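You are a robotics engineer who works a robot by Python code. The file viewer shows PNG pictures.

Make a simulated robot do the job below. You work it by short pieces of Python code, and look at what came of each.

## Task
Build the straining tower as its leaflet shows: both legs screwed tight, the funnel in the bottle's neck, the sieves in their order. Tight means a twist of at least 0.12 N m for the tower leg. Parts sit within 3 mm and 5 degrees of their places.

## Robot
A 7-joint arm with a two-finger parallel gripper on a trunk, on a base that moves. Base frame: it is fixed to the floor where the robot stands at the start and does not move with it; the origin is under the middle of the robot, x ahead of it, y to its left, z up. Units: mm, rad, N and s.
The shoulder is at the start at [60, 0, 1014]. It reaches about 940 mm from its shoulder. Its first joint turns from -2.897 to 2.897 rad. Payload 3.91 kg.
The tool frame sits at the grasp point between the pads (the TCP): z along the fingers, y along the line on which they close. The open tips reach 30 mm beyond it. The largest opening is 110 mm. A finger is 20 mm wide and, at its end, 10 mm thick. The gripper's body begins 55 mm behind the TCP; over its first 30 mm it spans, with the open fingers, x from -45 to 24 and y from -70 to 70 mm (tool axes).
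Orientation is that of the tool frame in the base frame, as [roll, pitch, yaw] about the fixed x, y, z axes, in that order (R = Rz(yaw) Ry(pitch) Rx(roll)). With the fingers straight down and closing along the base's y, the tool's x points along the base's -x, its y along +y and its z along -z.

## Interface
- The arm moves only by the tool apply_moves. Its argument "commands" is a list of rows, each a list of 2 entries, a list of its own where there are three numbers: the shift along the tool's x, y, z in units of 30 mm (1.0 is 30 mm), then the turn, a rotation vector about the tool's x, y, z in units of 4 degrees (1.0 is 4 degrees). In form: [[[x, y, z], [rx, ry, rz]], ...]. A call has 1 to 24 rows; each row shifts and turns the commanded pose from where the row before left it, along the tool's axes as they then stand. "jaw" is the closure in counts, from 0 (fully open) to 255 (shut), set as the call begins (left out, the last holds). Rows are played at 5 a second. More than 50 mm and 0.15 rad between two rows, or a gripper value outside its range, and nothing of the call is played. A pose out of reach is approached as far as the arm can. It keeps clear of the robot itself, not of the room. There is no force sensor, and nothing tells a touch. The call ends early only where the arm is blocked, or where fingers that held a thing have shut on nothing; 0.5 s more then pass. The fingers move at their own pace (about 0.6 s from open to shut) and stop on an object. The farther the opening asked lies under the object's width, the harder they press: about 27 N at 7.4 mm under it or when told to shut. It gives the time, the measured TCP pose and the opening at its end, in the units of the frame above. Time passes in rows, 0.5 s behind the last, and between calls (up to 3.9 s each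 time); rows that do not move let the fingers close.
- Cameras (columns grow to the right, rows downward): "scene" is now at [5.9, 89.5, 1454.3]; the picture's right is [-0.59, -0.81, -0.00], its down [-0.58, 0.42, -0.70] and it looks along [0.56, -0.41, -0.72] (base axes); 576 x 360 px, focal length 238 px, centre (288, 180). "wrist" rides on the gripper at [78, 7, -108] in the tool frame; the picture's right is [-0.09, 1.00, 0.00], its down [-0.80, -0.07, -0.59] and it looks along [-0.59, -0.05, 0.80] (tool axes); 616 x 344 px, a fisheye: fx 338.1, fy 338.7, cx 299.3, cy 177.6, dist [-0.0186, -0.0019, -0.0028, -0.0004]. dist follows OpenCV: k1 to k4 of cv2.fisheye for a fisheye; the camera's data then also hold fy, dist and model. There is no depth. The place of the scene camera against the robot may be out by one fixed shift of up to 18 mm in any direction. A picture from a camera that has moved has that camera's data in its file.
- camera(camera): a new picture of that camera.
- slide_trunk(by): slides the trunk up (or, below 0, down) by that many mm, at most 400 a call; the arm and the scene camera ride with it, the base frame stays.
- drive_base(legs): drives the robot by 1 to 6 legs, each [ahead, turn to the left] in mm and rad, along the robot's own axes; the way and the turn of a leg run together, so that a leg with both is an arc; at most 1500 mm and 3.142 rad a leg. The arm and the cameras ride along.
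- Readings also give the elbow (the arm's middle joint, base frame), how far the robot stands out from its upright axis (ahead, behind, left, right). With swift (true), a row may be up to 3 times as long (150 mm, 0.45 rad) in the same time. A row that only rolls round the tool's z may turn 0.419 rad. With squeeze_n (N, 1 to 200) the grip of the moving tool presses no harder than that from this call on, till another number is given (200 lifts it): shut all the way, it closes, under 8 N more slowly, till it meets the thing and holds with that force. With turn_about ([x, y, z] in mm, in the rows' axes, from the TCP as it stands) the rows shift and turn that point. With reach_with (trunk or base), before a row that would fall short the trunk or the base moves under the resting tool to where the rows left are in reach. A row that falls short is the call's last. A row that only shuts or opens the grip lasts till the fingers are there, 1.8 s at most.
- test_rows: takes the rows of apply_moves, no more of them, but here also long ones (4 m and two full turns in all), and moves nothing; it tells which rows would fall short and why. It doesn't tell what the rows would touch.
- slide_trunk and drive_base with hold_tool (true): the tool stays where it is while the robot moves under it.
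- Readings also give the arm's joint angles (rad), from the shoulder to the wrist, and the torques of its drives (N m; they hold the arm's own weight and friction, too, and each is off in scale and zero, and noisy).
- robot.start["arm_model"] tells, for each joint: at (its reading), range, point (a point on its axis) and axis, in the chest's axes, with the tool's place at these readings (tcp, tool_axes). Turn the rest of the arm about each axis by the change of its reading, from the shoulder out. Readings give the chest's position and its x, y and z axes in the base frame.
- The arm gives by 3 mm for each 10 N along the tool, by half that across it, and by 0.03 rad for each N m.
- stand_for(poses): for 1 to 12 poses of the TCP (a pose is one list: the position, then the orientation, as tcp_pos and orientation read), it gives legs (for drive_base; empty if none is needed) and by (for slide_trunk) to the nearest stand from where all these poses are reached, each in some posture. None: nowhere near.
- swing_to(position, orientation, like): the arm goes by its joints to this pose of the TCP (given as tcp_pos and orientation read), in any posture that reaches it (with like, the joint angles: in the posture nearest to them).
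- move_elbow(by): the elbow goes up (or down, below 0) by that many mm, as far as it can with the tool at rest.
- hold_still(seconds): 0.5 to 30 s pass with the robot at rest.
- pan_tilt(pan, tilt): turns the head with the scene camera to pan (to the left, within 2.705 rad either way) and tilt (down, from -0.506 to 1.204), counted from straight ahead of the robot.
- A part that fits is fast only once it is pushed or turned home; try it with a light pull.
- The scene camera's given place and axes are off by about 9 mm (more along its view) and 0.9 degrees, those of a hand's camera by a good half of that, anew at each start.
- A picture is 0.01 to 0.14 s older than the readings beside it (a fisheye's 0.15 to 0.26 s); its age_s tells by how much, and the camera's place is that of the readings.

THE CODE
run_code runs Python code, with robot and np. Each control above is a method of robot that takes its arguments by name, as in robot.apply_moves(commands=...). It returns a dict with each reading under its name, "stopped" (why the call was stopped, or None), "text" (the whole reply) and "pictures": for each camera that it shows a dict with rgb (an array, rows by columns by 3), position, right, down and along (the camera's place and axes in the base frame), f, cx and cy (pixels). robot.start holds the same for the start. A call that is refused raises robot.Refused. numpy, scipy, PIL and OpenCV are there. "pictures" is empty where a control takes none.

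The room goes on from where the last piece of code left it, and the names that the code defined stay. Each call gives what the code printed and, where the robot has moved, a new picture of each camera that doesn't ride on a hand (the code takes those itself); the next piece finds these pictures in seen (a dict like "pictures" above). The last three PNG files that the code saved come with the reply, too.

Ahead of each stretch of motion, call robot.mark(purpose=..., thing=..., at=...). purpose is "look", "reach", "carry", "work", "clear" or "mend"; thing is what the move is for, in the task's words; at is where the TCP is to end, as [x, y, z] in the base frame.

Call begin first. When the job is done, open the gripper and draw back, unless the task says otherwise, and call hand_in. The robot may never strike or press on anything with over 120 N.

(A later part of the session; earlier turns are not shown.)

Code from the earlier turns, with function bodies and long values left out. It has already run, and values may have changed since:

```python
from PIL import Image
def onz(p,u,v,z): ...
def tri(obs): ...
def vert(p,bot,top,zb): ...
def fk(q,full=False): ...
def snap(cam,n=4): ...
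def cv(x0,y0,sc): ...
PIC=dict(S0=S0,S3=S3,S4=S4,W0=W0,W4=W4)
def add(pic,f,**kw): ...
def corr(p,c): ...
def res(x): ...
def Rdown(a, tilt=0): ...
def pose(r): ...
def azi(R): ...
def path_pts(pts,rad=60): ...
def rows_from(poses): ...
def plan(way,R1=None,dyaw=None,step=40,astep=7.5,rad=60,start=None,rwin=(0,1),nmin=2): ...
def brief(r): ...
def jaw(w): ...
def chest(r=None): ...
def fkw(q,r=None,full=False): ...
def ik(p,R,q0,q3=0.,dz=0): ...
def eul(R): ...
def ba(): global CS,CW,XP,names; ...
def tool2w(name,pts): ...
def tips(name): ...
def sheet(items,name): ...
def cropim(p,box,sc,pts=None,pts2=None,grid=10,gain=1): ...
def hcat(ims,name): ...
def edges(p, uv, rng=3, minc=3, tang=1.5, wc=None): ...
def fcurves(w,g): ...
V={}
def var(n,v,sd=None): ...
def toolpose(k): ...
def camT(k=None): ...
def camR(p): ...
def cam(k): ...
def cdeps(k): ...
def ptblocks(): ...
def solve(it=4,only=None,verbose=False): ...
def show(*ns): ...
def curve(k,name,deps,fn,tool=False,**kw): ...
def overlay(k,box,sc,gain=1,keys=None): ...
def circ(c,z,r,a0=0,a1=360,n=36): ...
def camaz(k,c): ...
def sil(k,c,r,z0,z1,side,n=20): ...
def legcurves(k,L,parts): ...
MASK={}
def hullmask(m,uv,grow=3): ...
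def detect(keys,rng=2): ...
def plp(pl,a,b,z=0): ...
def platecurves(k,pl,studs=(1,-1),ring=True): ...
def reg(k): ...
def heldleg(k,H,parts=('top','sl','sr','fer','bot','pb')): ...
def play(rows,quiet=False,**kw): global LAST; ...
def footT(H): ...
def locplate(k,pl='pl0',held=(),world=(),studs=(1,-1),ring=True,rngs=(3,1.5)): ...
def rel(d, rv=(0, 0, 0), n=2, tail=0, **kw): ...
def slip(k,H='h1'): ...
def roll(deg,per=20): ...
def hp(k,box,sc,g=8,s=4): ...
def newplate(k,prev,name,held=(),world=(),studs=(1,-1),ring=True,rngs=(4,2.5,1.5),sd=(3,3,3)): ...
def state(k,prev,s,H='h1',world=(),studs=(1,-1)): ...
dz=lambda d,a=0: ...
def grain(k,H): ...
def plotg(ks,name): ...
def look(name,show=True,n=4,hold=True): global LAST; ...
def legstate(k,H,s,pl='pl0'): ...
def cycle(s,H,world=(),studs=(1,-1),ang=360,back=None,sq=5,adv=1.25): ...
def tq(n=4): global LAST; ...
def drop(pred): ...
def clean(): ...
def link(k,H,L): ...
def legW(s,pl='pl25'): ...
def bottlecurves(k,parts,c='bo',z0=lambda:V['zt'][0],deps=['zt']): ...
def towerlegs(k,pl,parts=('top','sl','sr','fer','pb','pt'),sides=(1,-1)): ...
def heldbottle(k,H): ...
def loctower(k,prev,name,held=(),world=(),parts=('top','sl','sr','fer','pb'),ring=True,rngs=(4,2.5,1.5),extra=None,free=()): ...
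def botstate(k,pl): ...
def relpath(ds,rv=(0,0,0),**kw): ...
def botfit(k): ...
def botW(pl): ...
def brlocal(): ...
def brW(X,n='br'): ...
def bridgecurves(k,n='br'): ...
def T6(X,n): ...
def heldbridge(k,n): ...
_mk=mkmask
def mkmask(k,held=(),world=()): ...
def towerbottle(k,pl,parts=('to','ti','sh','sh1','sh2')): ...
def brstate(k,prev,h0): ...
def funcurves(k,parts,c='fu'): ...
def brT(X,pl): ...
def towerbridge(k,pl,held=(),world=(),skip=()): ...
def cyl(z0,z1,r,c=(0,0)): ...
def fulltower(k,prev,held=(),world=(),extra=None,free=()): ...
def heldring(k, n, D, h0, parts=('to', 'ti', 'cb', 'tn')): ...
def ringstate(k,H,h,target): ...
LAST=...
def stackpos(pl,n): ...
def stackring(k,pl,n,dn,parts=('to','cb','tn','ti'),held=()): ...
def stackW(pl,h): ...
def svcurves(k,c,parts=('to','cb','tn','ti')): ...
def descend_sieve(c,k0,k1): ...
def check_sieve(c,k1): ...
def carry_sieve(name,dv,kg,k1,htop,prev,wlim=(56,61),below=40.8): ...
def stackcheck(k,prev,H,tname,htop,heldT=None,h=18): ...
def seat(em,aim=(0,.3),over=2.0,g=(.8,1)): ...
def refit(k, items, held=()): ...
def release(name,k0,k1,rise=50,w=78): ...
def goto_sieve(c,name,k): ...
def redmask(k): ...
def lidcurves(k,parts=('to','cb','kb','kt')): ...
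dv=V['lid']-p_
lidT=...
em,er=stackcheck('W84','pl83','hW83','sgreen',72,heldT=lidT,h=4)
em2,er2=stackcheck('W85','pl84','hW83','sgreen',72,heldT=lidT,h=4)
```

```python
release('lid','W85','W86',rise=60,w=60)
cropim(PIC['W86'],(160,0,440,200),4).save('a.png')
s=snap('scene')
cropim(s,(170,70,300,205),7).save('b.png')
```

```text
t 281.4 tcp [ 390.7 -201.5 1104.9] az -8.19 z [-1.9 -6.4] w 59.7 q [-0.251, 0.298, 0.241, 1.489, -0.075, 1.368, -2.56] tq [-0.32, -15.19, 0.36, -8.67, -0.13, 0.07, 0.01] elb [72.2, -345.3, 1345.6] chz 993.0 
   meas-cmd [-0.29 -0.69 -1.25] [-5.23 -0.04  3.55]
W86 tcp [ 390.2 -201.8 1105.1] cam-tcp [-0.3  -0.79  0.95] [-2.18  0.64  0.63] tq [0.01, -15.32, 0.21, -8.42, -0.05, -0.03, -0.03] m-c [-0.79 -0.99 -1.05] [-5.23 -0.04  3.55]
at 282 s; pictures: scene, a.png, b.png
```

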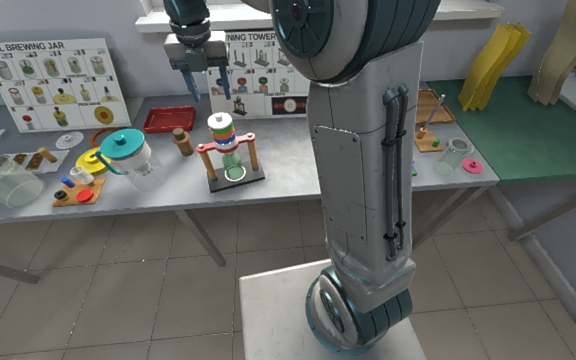

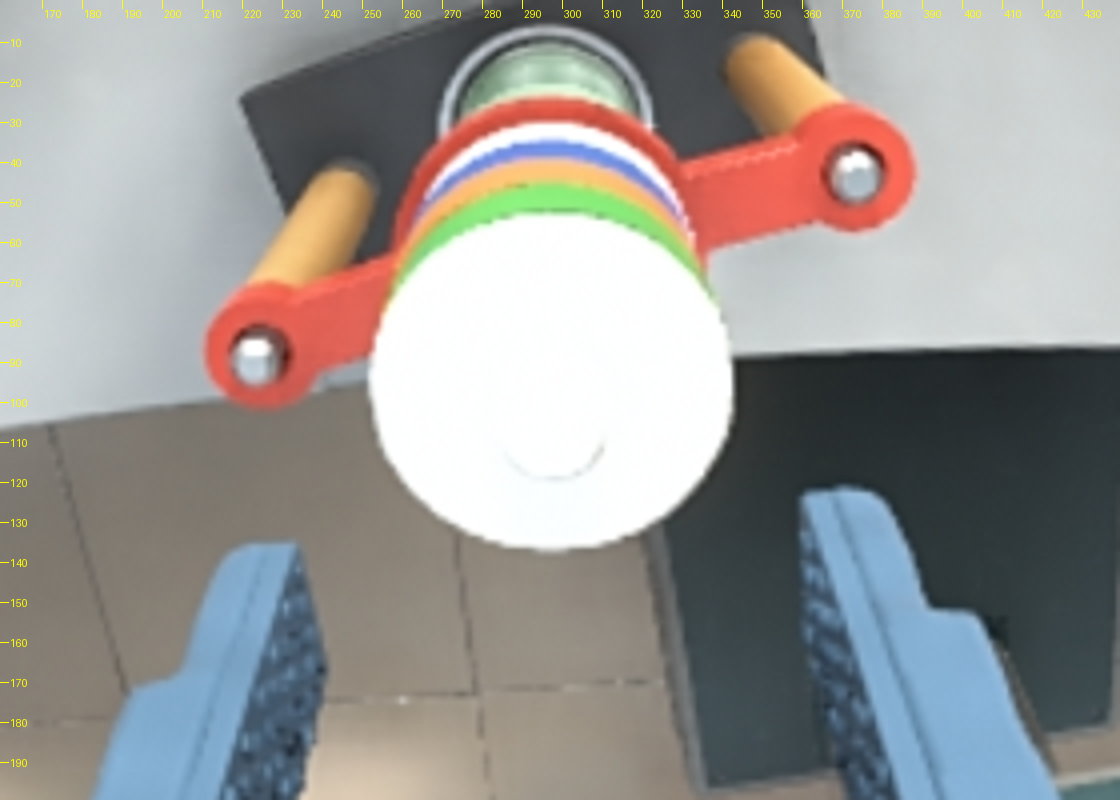

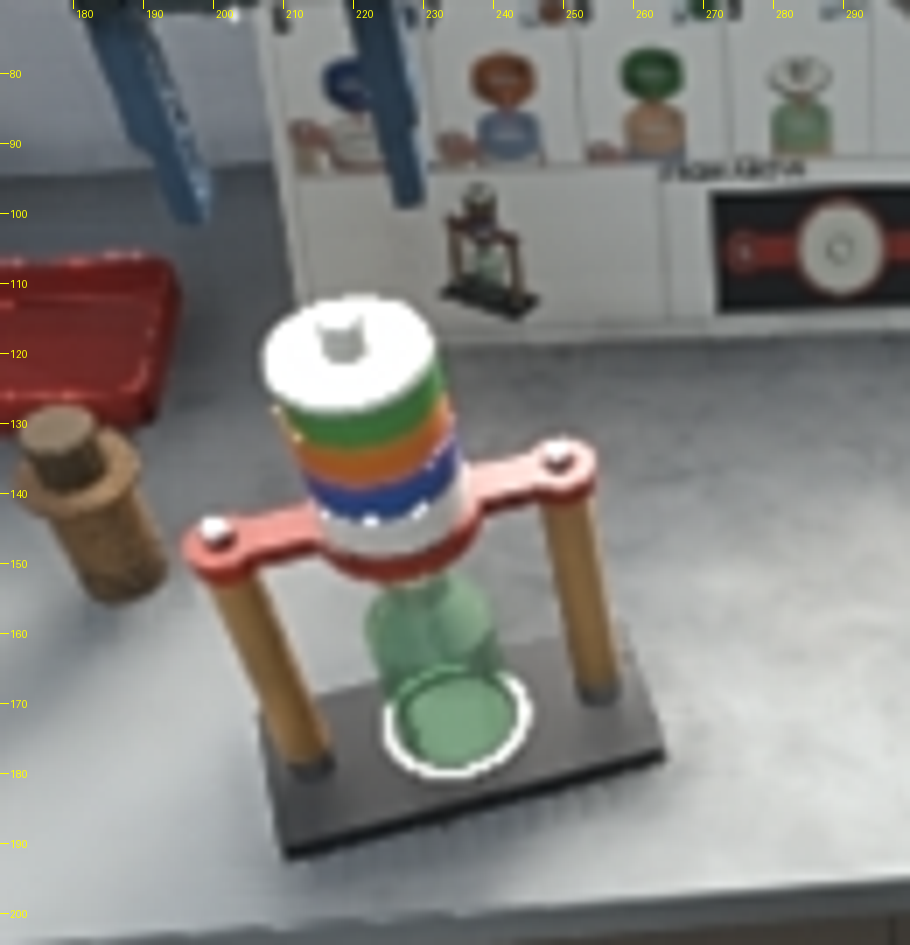

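```python
rows=plan([[345,-350,1140]],dyaw=0)
print(robot.test_rows(commands=rows)['text'][:300])
robot.mark(purpose="clear",thing="straining tower",at=[345.0,-350.0,1140.0])
play(rows,jaw=0)
s=snap('scene')
cropim(s,(170,20,330,205),6).save('b.png')
w=snap('wrist')
Image.fromarray(w['rgb']).resize((1540,860),Image.BICUBIC).save('a.png')
```

```text
every row is in reach
t 283.6 tcp [ 345.5 -349.6 1140. ] az -8.02 z [-0.9  0.7] w 109.7 q [-0.01, 0.075, 0.134, 1.679, -0.007, 1.389, -2.911] tq [-0.38, -11.11, 0.22, -8.89, -0.11, 0.1, 0.03] elb [-6.0, -382.8, 1368.4] chz 993.0 
   meas-cmd [ 0.23 -0.57 -0.28] [ 1.88 -1.07  6.54]
at 284 s; pictures: scene, b.png, a.png
```

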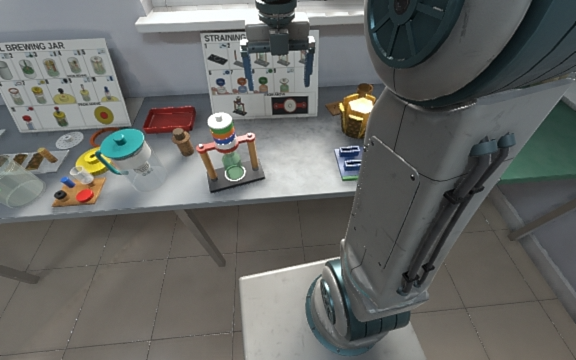

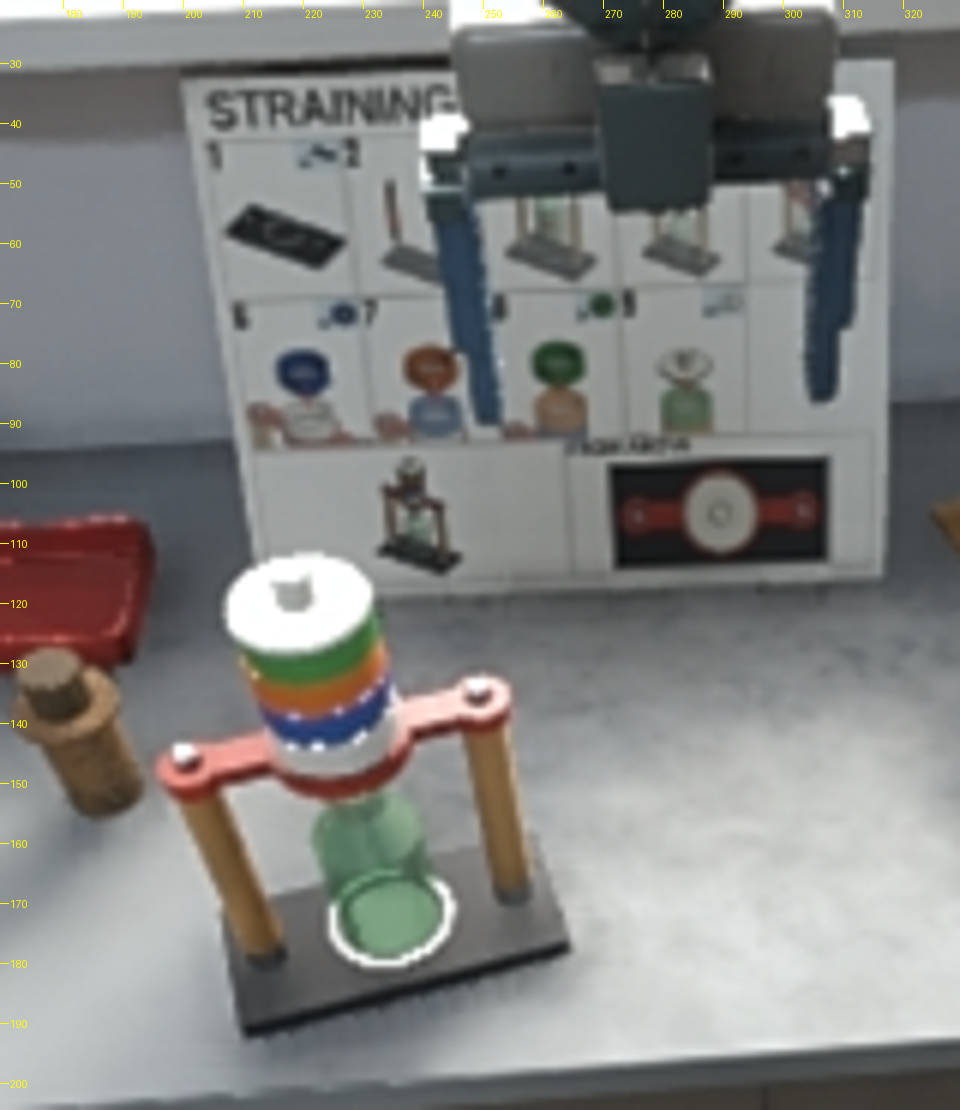

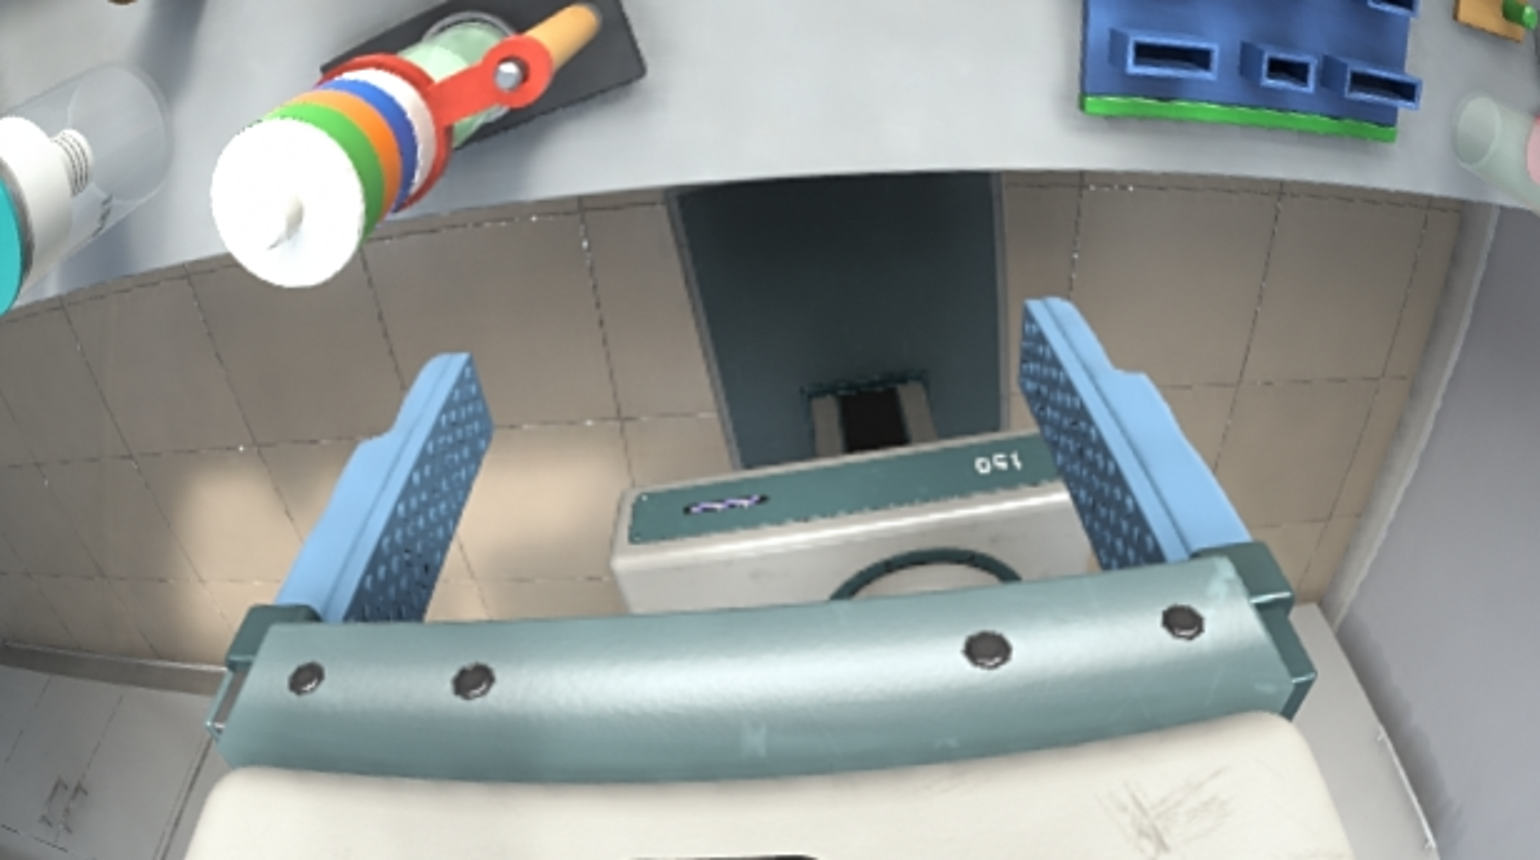

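Request:
hand_in()

```text
Handed in.
```

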